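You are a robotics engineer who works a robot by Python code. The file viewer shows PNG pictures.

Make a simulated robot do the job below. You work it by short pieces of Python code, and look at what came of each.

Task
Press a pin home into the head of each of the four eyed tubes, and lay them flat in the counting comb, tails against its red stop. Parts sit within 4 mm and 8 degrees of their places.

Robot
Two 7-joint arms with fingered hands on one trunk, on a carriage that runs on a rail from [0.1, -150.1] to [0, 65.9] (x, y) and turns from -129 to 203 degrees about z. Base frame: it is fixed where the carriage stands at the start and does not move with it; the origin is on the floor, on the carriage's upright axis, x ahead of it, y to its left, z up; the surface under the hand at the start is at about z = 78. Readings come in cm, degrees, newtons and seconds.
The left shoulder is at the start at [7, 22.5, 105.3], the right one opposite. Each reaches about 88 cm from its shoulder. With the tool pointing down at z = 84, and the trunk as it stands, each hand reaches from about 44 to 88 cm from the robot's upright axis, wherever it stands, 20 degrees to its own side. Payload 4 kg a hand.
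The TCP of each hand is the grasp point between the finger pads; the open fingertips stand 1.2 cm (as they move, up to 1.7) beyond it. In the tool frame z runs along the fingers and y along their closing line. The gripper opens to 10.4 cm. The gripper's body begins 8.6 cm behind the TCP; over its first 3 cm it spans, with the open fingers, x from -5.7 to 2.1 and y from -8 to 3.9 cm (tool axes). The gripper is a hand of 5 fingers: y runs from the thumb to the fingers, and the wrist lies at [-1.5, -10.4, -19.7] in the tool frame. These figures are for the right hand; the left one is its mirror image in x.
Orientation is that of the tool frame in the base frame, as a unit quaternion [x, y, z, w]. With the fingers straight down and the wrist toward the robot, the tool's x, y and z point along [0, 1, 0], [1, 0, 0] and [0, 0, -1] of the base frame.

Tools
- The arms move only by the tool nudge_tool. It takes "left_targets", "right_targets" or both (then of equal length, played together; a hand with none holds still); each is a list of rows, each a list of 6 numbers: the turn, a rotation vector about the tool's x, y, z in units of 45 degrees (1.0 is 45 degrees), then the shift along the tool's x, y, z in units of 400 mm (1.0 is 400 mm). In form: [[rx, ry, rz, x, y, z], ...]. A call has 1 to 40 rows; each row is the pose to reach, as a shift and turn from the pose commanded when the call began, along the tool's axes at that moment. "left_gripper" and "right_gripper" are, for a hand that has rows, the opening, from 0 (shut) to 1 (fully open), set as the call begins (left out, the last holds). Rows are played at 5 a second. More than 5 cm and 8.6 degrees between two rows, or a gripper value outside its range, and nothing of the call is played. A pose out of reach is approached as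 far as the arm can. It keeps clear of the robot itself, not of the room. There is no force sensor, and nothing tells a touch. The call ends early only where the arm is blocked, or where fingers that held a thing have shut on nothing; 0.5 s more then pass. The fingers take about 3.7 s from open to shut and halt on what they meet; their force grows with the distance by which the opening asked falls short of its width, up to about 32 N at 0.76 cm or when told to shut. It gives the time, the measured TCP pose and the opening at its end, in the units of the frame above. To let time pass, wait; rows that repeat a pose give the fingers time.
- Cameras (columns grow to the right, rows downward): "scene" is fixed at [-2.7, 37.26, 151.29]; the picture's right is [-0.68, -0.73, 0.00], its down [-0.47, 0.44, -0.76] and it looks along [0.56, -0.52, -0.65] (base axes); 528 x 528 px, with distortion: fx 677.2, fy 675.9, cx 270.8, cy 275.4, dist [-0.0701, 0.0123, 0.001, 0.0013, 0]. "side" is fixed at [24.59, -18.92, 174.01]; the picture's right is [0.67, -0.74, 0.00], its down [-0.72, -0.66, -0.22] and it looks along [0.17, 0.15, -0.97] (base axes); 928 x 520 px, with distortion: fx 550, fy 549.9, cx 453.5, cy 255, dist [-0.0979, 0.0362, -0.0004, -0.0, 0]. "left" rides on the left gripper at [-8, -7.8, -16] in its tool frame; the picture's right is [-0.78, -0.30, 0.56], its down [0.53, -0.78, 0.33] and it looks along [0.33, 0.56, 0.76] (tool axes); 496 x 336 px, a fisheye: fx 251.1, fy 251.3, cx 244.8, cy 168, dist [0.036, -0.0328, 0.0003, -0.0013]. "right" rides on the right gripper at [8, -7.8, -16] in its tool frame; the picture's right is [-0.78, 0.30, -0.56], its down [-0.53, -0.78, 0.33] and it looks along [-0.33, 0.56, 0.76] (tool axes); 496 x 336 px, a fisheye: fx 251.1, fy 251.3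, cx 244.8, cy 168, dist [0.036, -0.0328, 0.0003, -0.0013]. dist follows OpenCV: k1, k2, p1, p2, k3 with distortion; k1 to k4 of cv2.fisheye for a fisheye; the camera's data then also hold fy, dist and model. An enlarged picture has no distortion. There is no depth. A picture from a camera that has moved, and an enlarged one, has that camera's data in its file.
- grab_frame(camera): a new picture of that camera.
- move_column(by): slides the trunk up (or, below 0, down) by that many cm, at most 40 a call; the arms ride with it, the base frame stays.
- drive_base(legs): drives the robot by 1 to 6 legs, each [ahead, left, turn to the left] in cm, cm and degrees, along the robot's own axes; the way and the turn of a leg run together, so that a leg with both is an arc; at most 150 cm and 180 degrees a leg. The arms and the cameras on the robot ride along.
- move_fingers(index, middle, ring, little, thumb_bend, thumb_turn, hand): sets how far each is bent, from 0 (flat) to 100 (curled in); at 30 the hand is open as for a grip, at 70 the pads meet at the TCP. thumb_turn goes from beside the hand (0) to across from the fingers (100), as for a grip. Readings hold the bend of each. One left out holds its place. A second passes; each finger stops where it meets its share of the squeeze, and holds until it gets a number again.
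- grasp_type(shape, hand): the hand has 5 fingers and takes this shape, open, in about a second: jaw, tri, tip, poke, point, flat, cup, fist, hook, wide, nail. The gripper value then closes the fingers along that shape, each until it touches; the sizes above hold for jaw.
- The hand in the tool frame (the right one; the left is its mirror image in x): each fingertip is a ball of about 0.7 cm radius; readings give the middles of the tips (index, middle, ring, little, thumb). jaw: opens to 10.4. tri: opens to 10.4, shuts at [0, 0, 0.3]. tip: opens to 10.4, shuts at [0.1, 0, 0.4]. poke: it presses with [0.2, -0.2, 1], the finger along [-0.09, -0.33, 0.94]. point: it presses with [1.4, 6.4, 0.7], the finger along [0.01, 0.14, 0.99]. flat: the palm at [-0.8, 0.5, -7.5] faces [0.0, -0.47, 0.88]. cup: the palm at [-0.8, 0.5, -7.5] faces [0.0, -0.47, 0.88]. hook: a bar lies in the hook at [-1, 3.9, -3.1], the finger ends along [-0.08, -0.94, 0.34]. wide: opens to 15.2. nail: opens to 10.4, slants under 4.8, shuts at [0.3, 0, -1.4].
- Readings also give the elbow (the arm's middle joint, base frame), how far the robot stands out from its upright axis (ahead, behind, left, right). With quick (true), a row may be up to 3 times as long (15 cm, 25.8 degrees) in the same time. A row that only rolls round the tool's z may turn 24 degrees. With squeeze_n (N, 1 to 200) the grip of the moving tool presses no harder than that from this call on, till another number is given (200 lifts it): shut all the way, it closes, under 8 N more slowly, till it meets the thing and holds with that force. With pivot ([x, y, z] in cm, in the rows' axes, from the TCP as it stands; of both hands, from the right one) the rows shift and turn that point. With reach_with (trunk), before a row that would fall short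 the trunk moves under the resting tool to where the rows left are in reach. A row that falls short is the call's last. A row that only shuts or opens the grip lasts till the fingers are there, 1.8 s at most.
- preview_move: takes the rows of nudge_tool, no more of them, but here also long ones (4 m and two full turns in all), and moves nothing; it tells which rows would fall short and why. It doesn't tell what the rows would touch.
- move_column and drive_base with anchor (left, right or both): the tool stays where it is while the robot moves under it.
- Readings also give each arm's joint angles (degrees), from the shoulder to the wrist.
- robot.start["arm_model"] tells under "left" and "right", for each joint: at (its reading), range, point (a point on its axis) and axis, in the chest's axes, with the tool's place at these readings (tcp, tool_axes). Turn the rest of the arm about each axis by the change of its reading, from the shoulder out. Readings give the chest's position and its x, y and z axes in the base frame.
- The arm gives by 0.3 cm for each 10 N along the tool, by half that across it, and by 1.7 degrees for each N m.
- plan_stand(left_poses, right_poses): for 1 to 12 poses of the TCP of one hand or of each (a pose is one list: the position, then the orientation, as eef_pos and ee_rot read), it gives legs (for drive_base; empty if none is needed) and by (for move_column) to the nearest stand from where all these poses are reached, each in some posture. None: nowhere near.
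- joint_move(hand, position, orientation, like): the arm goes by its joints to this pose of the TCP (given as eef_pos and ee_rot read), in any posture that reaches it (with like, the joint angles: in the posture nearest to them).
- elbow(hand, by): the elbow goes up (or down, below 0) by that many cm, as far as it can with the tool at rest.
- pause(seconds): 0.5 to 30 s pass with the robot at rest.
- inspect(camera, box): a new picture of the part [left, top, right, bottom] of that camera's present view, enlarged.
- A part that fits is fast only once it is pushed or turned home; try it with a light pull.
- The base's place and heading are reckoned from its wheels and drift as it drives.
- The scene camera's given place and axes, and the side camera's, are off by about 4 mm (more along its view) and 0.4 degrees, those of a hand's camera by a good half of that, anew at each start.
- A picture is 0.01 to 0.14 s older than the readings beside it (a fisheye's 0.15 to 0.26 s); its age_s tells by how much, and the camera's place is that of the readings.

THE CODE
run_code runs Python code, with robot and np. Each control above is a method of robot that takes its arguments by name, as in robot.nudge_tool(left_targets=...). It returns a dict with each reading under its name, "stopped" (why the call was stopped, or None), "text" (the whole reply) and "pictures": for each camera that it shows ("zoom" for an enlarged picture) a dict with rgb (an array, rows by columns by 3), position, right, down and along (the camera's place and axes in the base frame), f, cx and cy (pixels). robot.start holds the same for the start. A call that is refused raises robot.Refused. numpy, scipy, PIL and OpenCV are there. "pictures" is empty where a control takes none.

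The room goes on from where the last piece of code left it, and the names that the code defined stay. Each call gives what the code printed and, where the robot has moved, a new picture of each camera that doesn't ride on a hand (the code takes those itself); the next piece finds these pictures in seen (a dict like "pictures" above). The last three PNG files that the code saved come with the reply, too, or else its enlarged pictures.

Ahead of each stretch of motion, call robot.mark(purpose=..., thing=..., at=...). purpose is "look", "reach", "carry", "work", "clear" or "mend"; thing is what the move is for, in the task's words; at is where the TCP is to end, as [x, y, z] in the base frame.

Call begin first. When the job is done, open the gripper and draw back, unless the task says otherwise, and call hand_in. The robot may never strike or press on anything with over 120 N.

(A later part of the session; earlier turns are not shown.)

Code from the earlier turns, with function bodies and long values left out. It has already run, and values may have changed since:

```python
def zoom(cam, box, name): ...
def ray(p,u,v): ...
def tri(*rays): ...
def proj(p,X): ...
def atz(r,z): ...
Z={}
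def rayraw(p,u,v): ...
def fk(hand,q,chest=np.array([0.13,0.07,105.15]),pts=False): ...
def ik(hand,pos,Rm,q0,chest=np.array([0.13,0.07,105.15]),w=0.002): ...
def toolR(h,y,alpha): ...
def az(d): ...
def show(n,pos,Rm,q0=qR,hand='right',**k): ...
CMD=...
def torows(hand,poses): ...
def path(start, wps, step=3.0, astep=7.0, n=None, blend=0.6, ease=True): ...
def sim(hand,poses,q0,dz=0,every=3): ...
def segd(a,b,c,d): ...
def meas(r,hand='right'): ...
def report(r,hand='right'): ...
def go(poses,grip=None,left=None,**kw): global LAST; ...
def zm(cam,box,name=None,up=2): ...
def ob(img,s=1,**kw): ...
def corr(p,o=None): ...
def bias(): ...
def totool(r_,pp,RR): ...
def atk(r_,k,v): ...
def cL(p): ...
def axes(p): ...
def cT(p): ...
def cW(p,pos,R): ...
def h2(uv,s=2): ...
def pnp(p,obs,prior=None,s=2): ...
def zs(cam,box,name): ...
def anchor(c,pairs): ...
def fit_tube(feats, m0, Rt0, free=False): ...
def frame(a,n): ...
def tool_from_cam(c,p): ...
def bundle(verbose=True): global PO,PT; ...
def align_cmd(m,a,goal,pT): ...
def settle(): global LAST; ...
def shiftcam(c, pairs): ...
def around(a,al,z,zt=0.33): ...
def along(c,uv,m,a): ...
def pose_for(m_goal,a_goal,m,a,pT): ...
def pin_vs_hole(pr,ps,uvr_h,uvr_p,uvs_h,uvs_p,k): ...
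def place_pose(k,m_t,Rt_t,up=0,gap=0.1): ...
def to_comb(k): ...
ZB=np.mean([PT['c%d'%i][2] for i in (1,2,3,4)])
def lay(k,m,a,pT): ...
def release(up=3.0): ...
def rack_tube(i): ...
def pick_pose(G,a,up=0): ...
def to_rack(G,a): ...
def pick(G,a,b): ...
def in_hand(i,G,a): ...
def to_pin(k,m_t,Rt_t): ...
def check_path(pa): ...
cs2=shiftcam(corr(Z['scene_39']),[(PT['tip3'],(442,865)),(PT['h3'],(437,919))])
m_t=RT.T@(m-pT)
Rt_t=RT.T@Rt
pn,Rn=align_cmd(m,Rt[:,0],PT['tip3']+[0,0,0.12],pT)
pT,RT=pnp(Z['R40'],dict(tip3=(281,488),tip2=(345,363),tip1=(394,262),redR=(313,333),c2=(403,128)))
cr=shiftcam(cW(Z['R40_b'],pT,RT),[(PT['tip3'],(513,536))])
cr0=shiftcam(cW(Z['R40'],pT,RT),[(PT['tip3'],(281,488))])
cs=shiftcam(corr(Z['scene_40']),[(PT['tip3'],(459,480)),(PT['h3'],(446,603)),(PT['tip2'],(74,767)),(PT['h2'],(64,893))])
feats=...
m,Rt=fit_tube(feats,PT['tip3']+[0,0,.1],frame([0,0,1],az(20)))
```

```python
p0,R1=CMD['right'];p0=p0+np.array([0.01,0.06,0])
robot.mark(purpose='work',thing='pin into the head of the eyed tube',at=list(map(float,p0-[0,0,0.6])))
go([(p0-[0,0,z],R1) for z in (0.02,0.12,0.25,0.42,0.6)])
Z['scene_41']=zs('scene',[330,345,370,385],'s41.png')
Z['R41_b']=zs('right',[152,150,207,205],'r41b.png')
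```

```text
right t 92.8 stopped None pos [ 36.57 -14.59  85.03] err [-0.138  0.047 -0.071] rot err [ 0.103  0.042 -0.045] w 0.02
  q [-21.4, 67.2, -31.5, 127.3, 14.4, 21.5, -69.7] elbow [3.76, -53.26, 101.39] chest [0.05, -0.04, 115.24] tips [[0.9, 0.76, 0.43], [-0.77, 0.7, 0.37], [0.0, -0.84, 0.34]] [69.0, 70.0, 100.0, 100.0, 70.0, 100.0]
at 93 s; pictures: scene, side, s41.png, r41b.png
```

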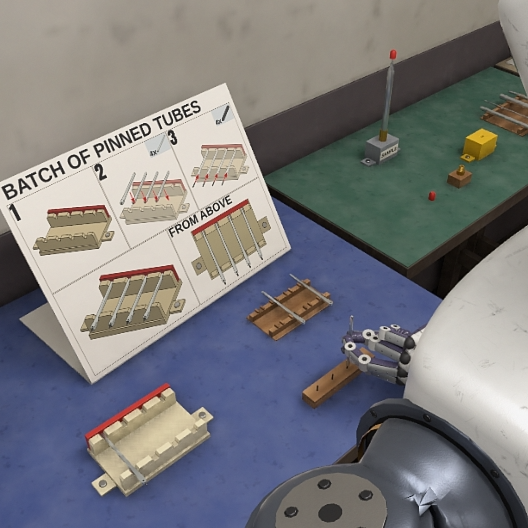

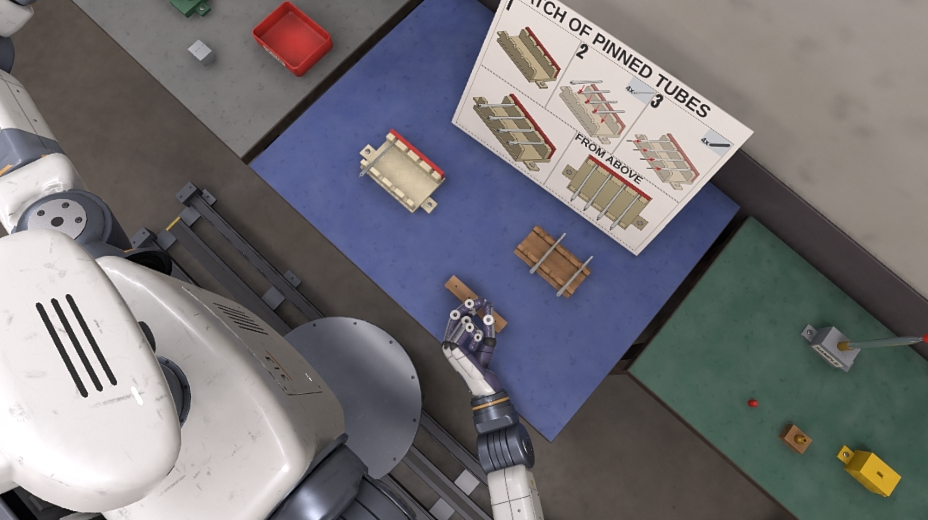

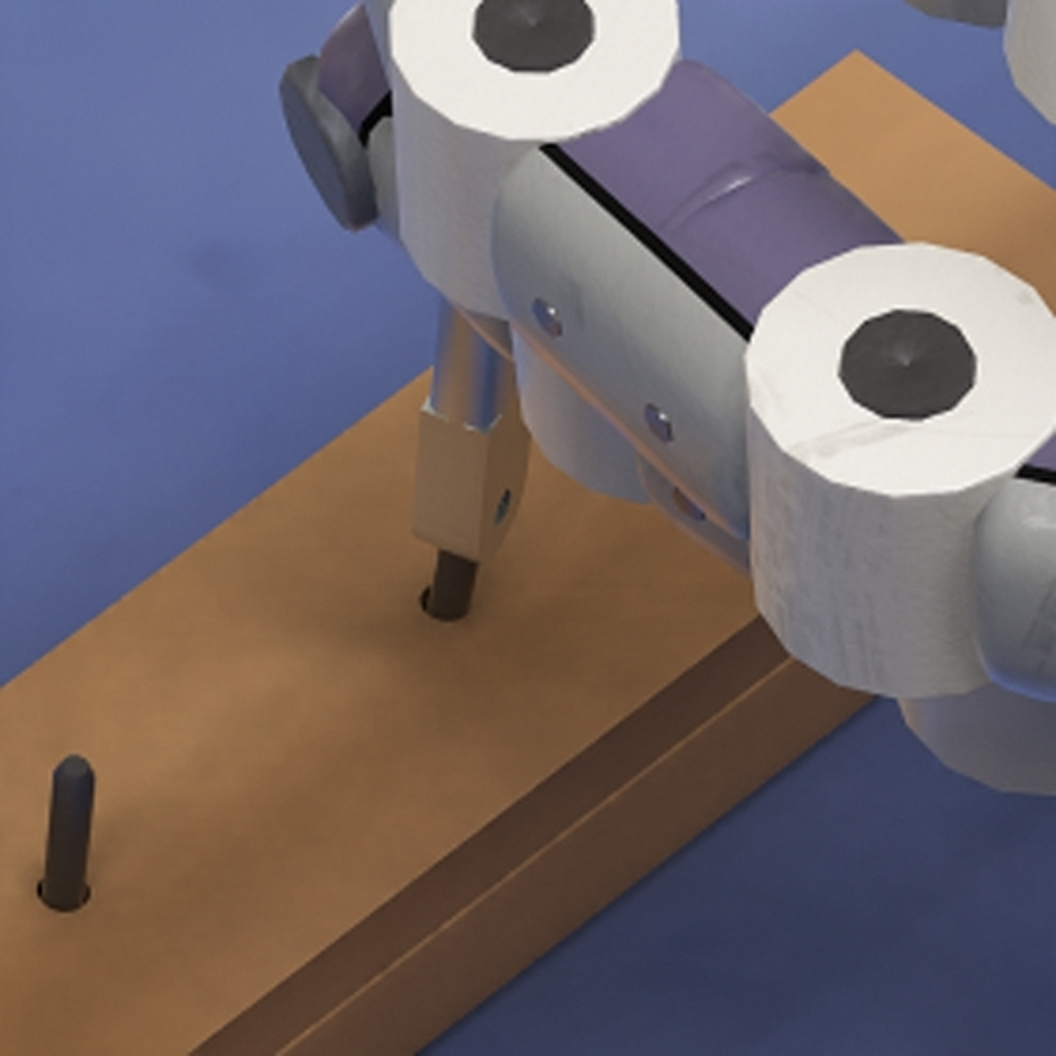

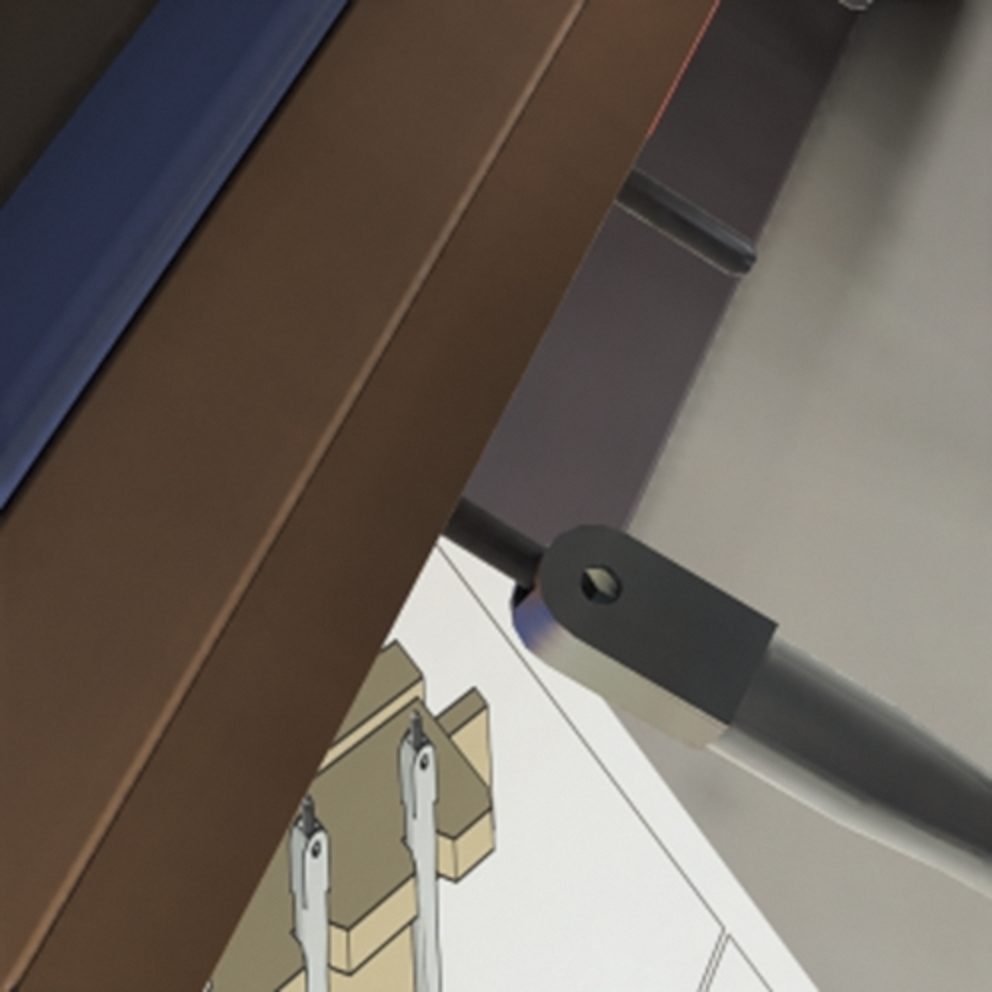

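```python
P3=p0.copy()   # command with the mouth 0.13 above the pin's tip
robot.mark(purpose='work',thing='pin into the head of the eyed tube',at=list(map(float,p0-[0,0,1.55])))
go([(p0-[0,0,z],R1) for z in (0.85,1.1,1.35,1.55)])
Z['scene_42']=zs('scene',[330,345,370,385],'s42.png')
Z['R42_b']=zs('right',[152,150,207,205],'r42b.png')
```

```text
right t 94.0 stopped None pos [ 36.75 -14.62  84.42] err [0.042 0.017 0.269] rot err [ 0.293 -0.086 -0.045] w 0.03
  q [-20.6, 66.4, -32.8, 125.8, 13.5, 22.4, -69.5] elbow [3.26, -53.32, 100.89] chest [0.02, -0.02, 115.24] tips [[0.9, 0.76, 0.43], [-0.93, 0.75, 0.38], [-0.05, -0.8, 0.23]] [70.0, 70.0, 100.0, 100.0, 69.0, 100.0]
at 94 s; pictures: scene, side, s42.png, r42b.png
```

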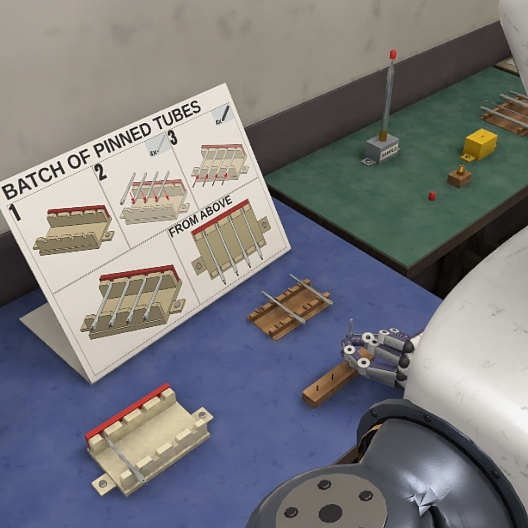

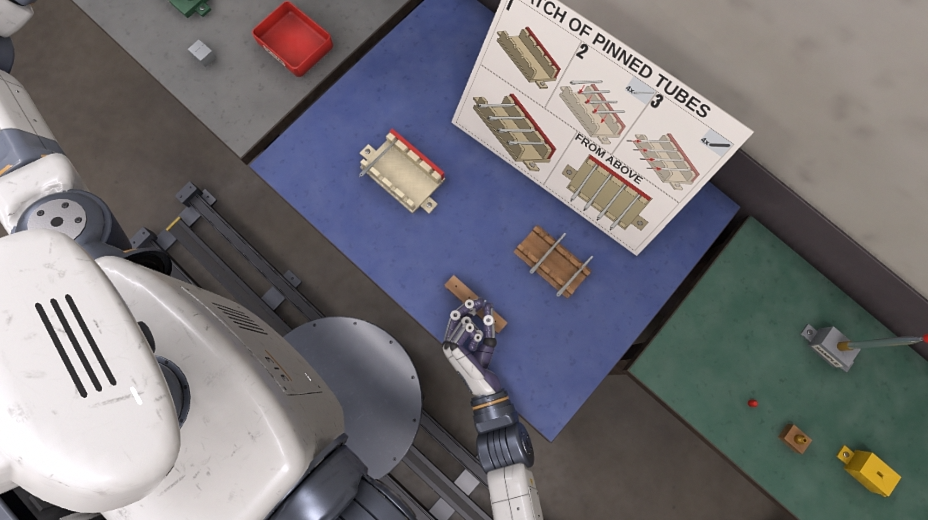

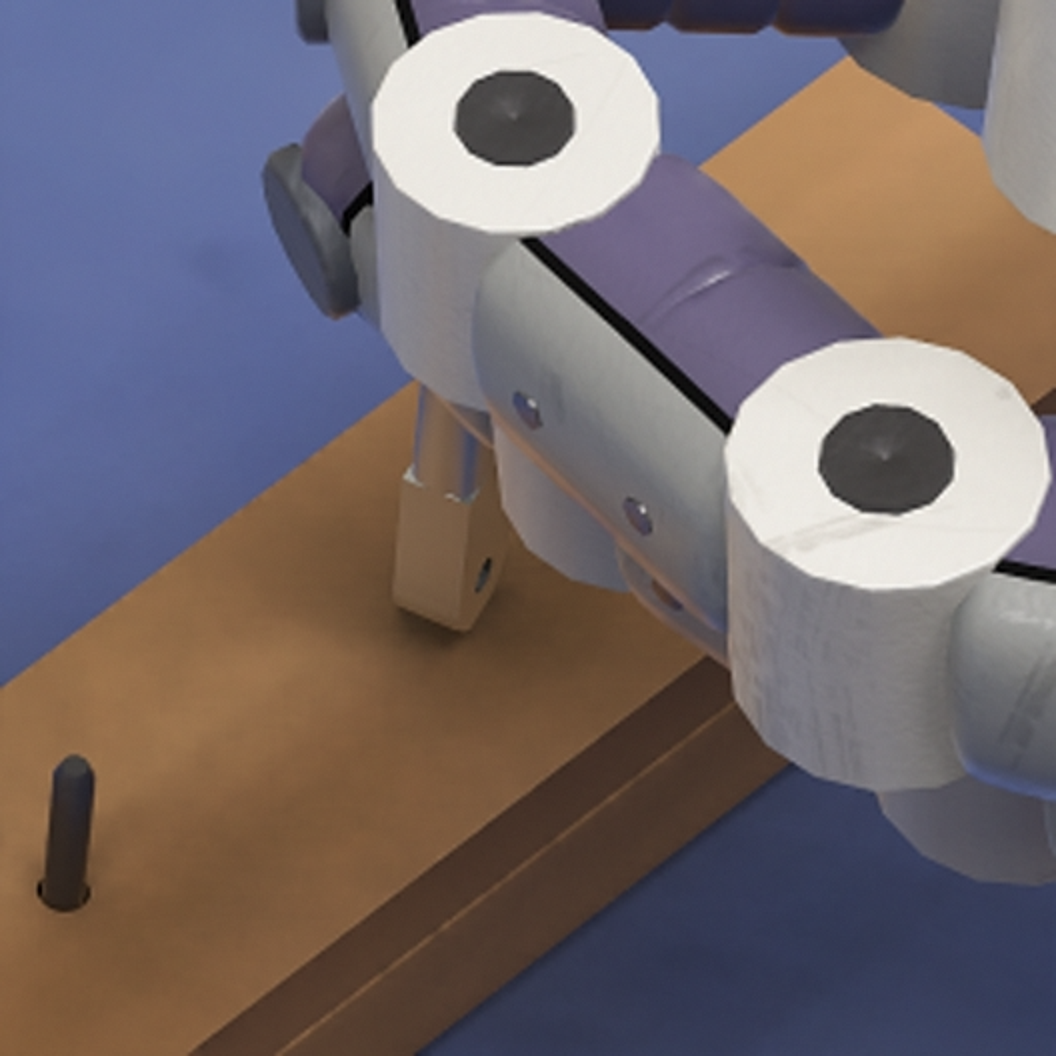

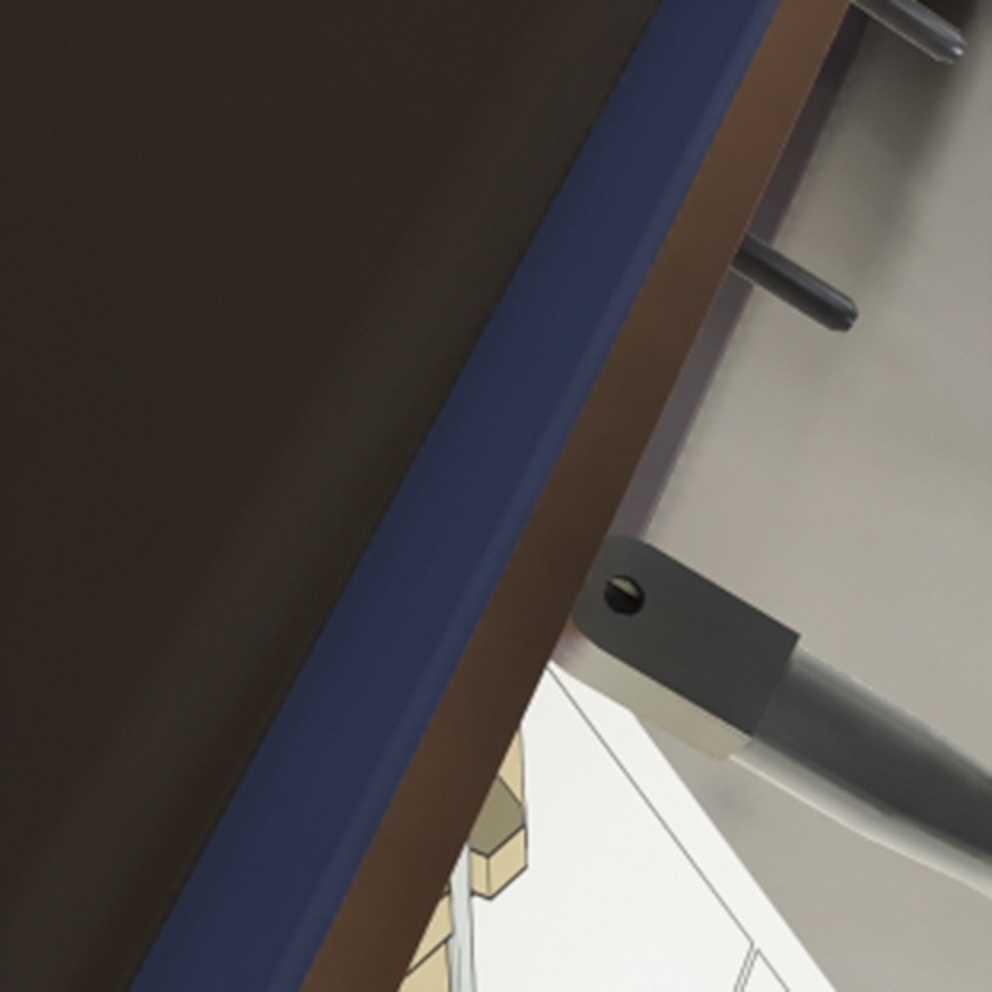

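```python
side=np.array([0,1.3,0])
robot.mark(purpose='work',thing='pin into the head of the eyed tube',at=list(map(float,P3+side-[0,0,0.15])))
go([(P3-[0,0,z],R1) for z in (1.2,0.8,0.4,0.1)]+[(P3+side*f-[0,0,z],R1) for f,z in ((0.35,0),(0.8,0.02),(1,0.15))])
Z['scene_43']=zs('scene',[325,345,365,385],'s43.png')
Z['R43']=zs('right',[140,100,300,260],'r43.png')
Z['R43_b']=zs('right',[152,150,207,205],'r43b.png')
```

```text
right t 95.8 stopped None pos [ 36.7  -13.4   85.58] err [-0.008 -0.063  0.029] rot err [0.153 0.218 0.031] w 0.04
  q [-19.8, 65.6, -32.7, 128.7, 13.4, 18.5, -69.2] elbow [3.55, -53.13, 100.48] chest [0.06, -0.04, 115.24] tips [[0.9, 0.76, 0.43], [-0.93, 0.75, 0.38], [0.03, -0.82, 0.25]] [69.0, 70.0, 100.0, 100.0, 69.0, 100.0]
at 96 s; pictures: scene, side, s43.png, r43.png, r43b.png
```

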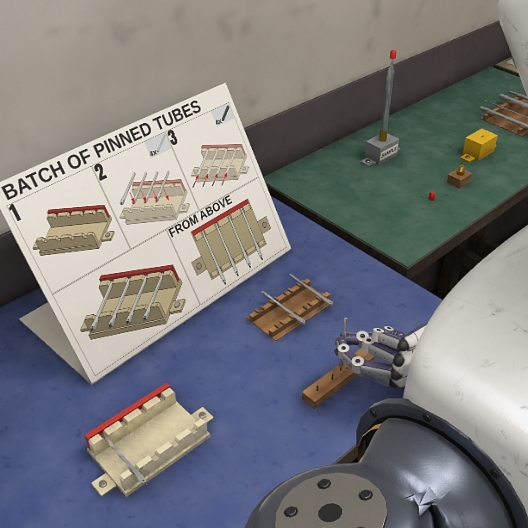

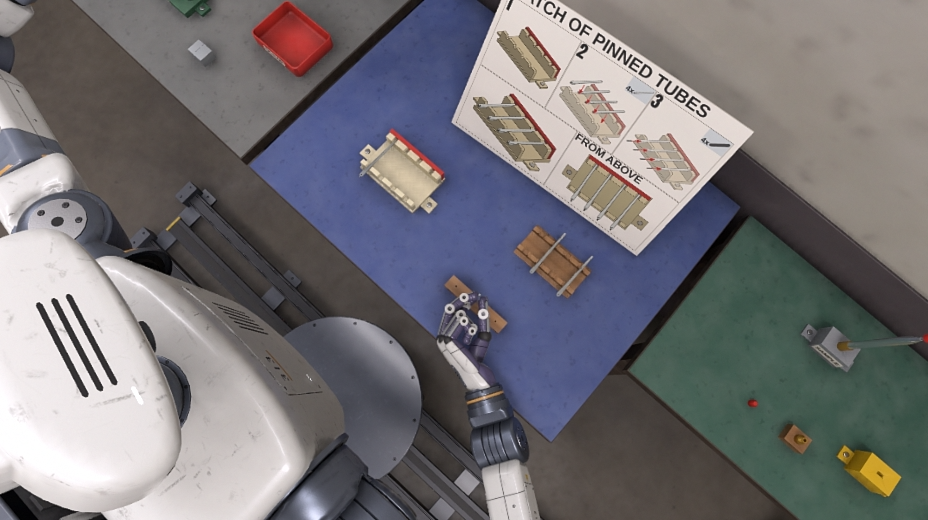

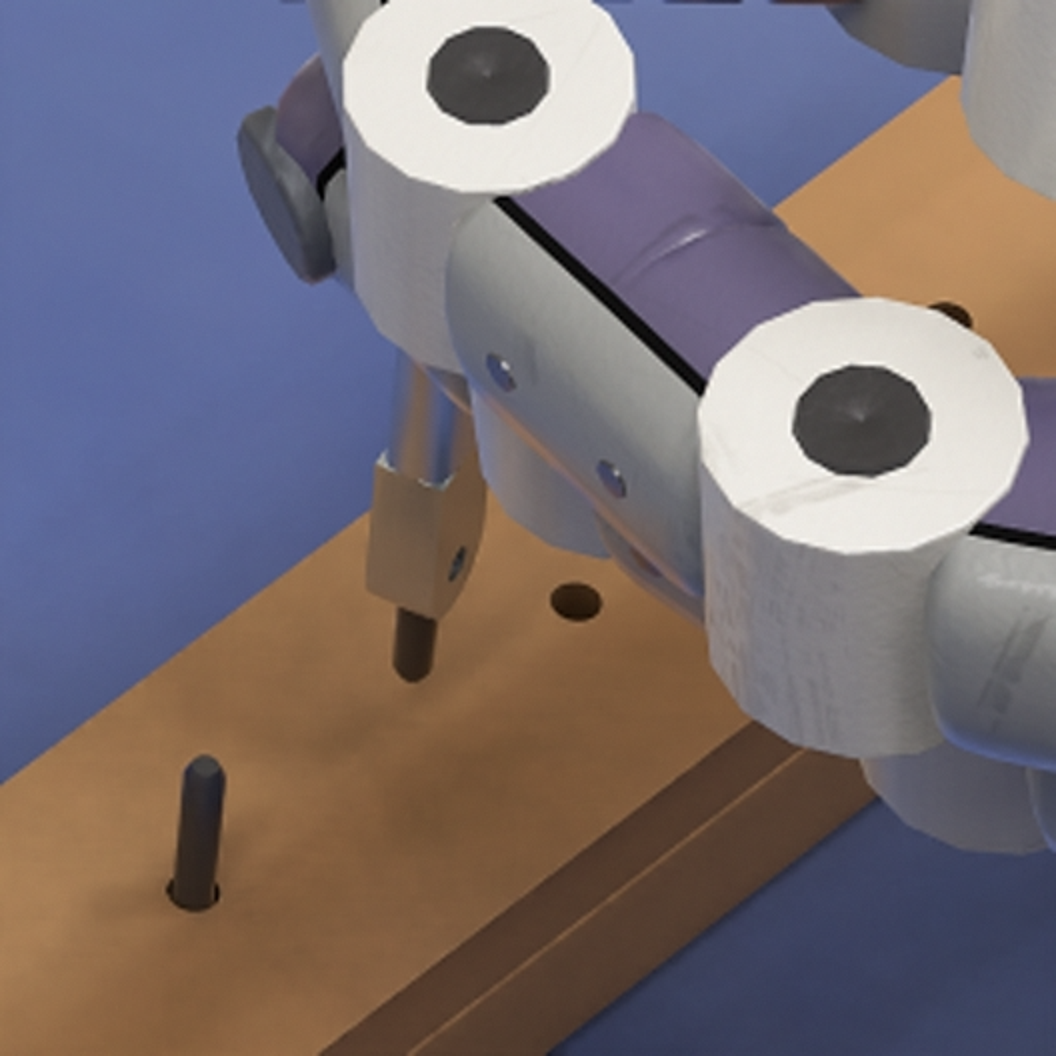

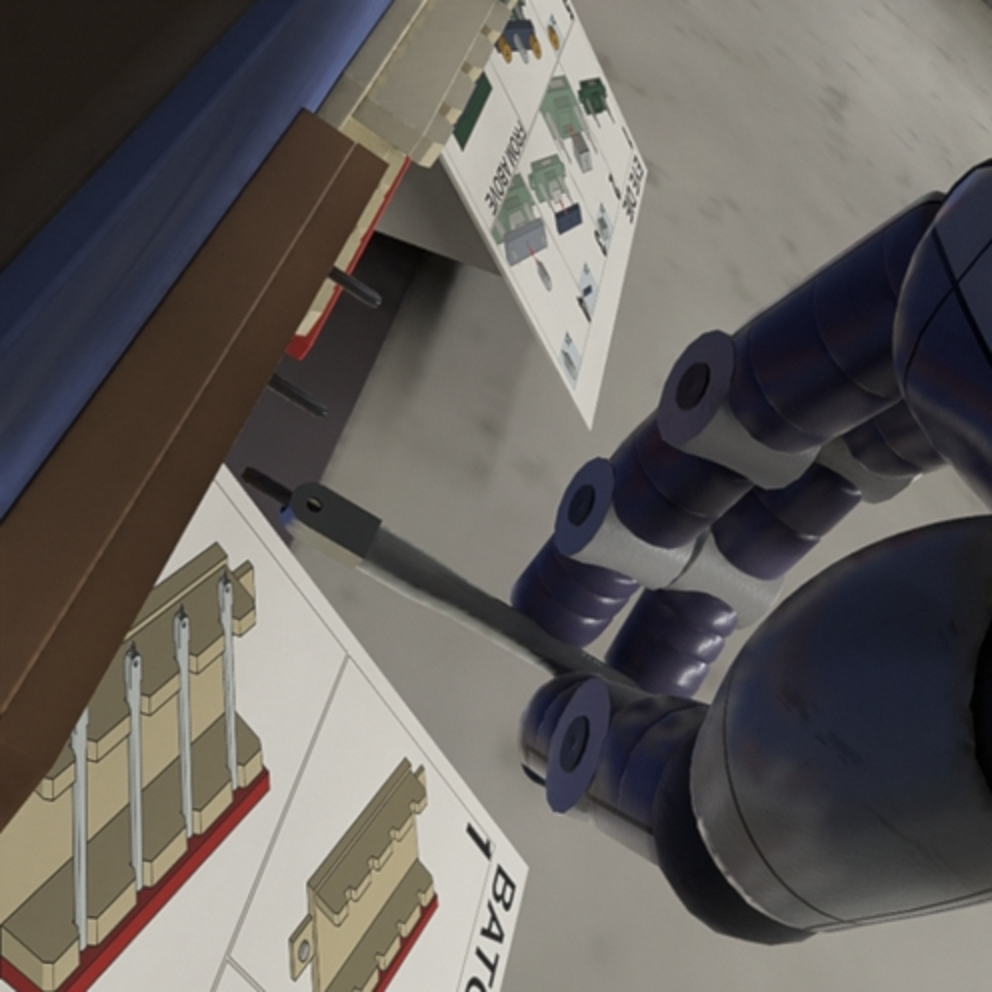

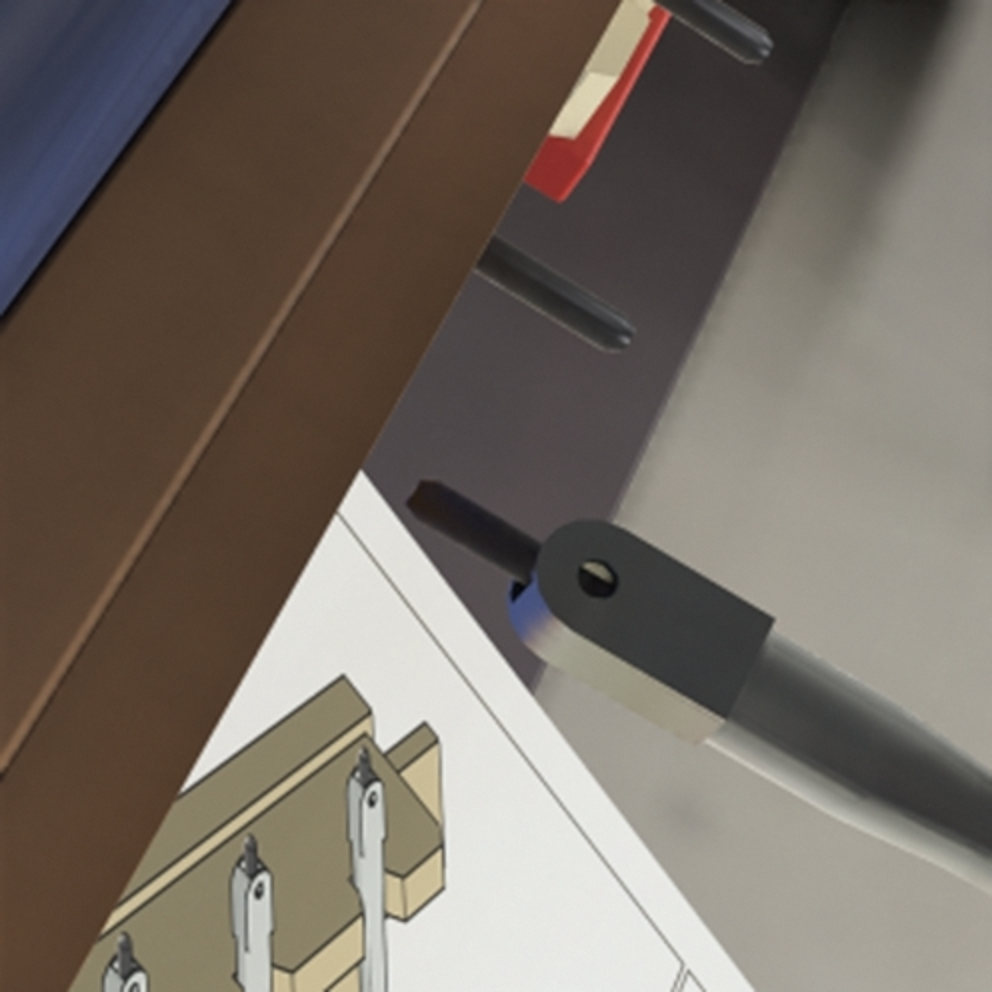

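```python
pT,RT=pnp(Z['R43'],dict(tip2=(326,413),tip1=(380,302),redR=(299,360),c2=(390,166)))
cr=shiftcam(cW(Z['R43_b'],pT,RT),[(PT['tip2'],(631,343))])
cr0=shiftcam(cW(Z['R43'],pT,RT),[(PT['tip2'],(326,413))])
cs=shiftcam(corr(Z['scene_43']),[(PT['h3'],(576,602)),(PT['tip2'],(204,767)),(PT['h2'],(193,893))])
feats=[(cr,'eye',-1,(597,579)),(cr,'cor',(-1,1),(775,619)),(cr,'cor',(-1,-1),(726,720)),(cr,'cor',(1,-1),(700,745)),(cr0,'line',0,(490,622)),
(cs,'cor',(1,1),(377,462)),(cs,'cor',(-1,1),(443,488)),(cs,'eye',-1,(458,564))]
m,Rt=fit_tube(feats,PT['tip3']+[0,1.3,0],frame([0,0,1],az(20)))
pr=-along(cr,(414,492),m,Rt[:,0]);print('protrusion',pr,'gap',m[2]-pr-ZB)
```

```text
pnp [ 0.076 -0.155  0.016  0.127 -0.18   0.05 ] res 0.6368600326938463
shift [-0.006  0.008 -0.02 ] [array([ 0., -0.])]
shift [-0.002  0.001  0.001] [array([ 0., -0.])]
shift [-0.004  0.004 -0.005] [array([ 0.3, -0.5]), array([-0.6,  0.4]), array([-0.1, -0.6])]
res [ 0.8 -1.8 -0.2 -0.7 -0.4 -1.4 -2.2 -2.9  2.4  0.2 -1.7  0.6 -2.8  0.2 -3.5] 
mouth [ 37.109 -13.321  80.701] axis [0.014 0.016 1.   ] n [ 0.939  0.343 -0.019]
protrusion 0.6617276719651046 gap 0.3910702547577074
at 96 s; pictures: none, as the robot has not moved
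```

```python
pc=P3+side-[0,0,0.51]
robot.mark(purpose='work',thing='pin home into the head of the eyed tube',at=list(map(float,pc-[0,0,0.78])))
go([(pc-[0,0,z],R1) for z in (-0.1,0.15,0.38,0.6,0.78)])
Z['scene_44']=zs('scene',[325,345,365,385],'s44.png')
Z['L44']=zs('left',[425,232,462,268],'l44.png')
Z['R44_b']=zs('right',[152,150,207,205],'r44b.png')
```

```text
right t 97.1 stopped None pos [ 36.69 -13.27  84.67] err [-0.018  0.067  0.259] rot err [ 0.087 -0.29   0.041] w 0.02
  q [-19.2, 64.6, -34.0, 127.1, 12.3, 19.7, -69.3] elbow [3.37, -52.56, 100.13] chest [-0.08, 0.03, 115.27] tips [[0.9, 0.76, 0.43], [-0.93, 0.75, 0.38], [-0.06, -0.85, 0.34]] [70.0, 70.0, 100.0, 100.0, 70.0, 100.0]
at 97 s; pictures: scene, side, s44.png, l44.png, r44b.png
```

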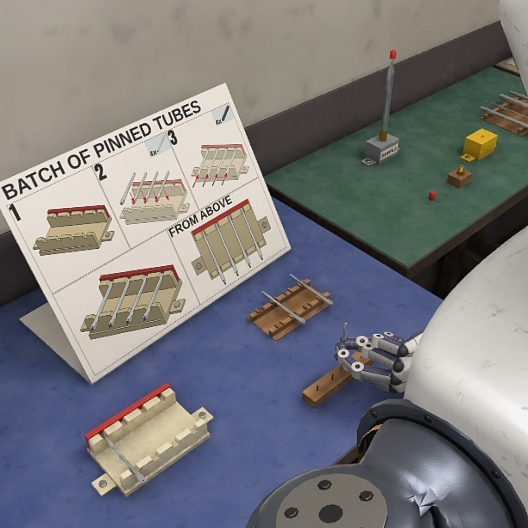

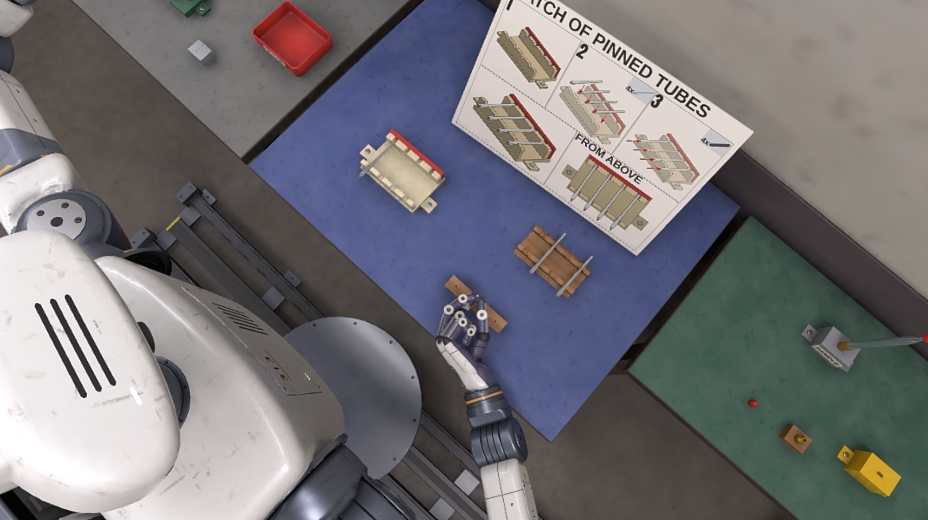

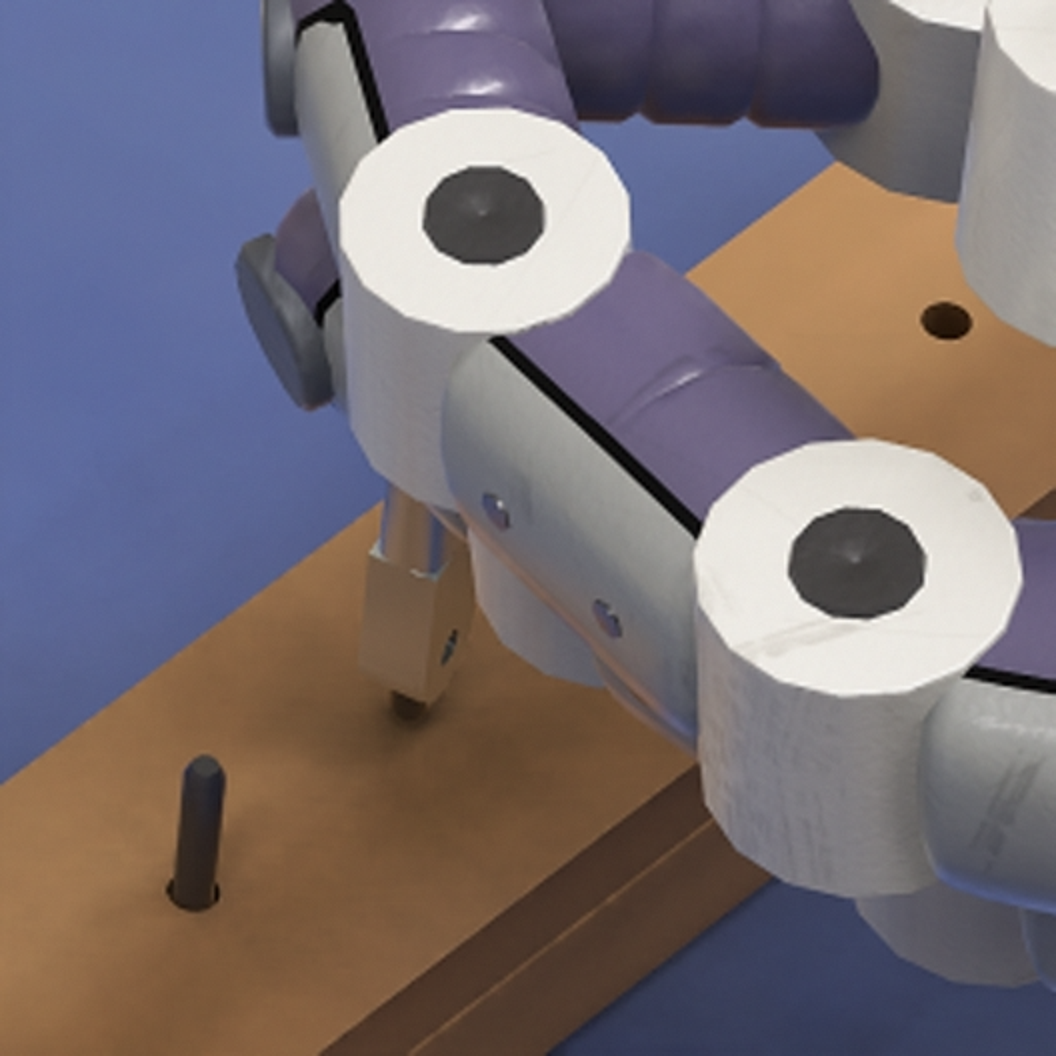

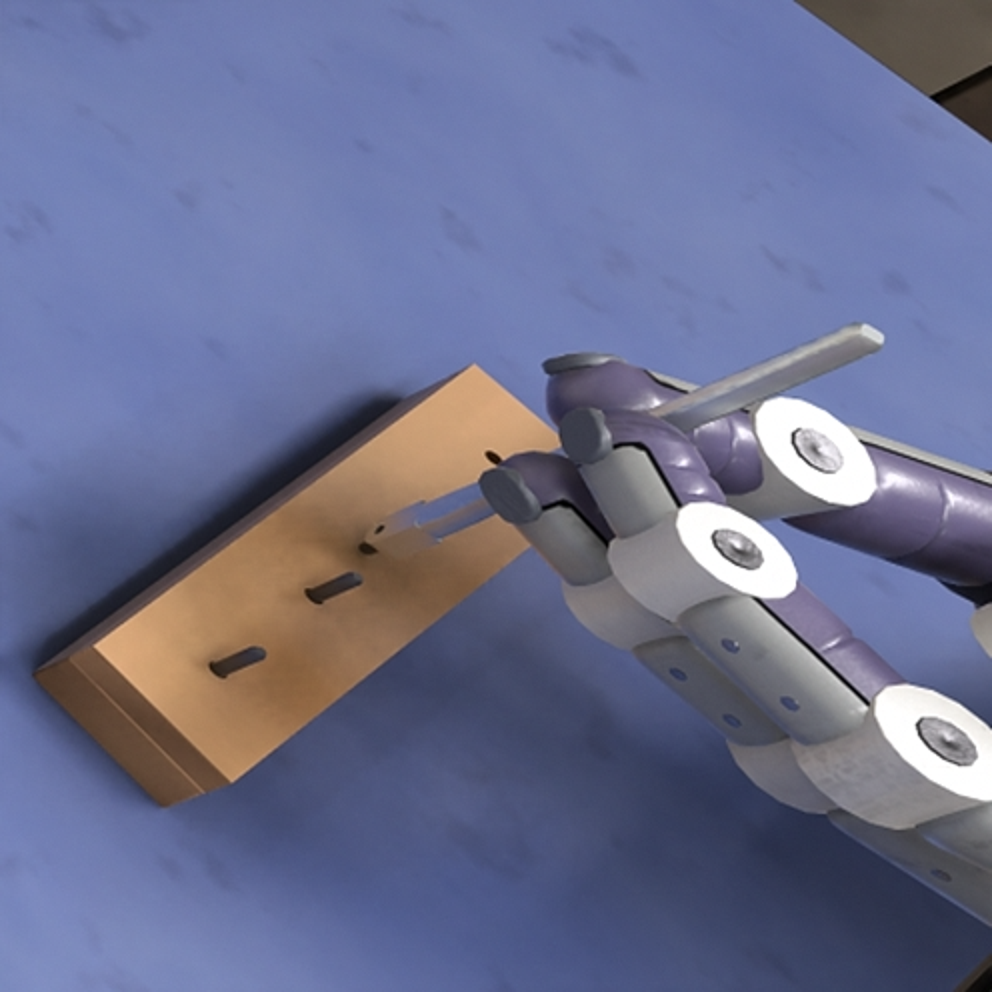

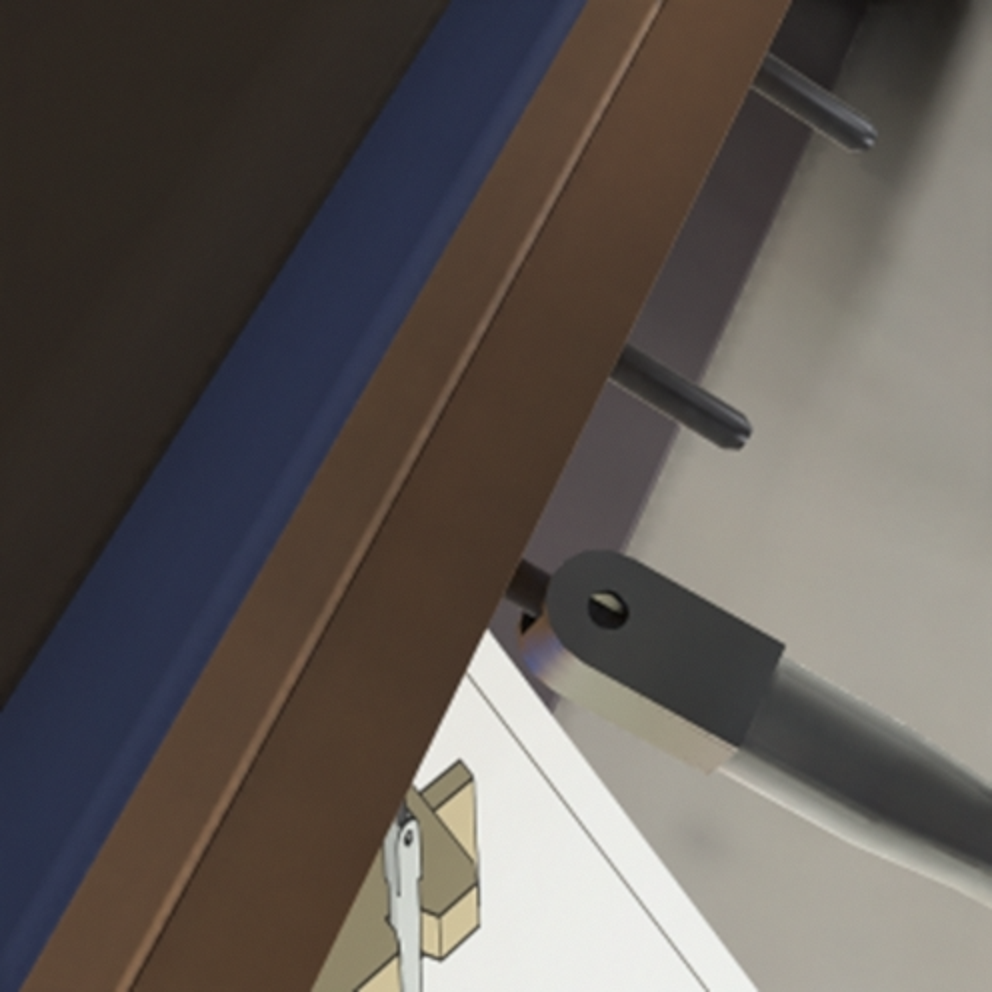

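```python
robot.mark(purpose='carry',thing='pinned eyed tube',at=list(map(float,pc+[0,0,1.2])))
go([(pc+[0,0,z],R1) for z in (-0.4,0.2,0.8,1.2)]);settle()
Z['scene_45']=zs('scene',[300,290,395,385],'s45.png')
Z['R45']=zs('right',[140,100,300,260],'r45.png')
Z['R45_b']=zs('right',[152,150,207,205],'r45b.png')
```

```text
right t 98.2 stopped None pos [ 36.7 -13.3  86.3] err [-0.008  0.037 -0.091] rot err [ 0.041  0.361 -0.049] w 0.01
  q [-20.6, 66.2, -31.4, 130.1, 13.8, 17.6, -68.9] elbow [3.32, -53.18, 101.06] chest [-0.03, -0.03, 115.23] tips [[0.9, 0.76, 0.43], [-0.93, 0.75, 0.38], [0.14, -0.79, 0.32]] [69.0, 70.0, 100.0, 100.0, 70.0, 100.0]
right t 98.7 stopped None pos [ 36.69 -13.29  86.31] err [-0.018  0.047 -0.081] rot err [ 0.072  0.202 -0.047] w 0.01
  q [-20.6, 66.2, -31.4, 130.0, 13.8, 17.7, -68.9] elbow [3.32, -53.18, 101.06] chest [-0.04, -0.03, 115.23] tips [[0.9, 0.76, 0.43], [-0.93, 0.75, 0.38], [0.14, -0.79, 0.32]] [69.0, 70.0, 100.0, 100.0, 70.0, 100.0]
at 99 s; pictures: scene, side, s45.png, r45.png, r45b.png
```

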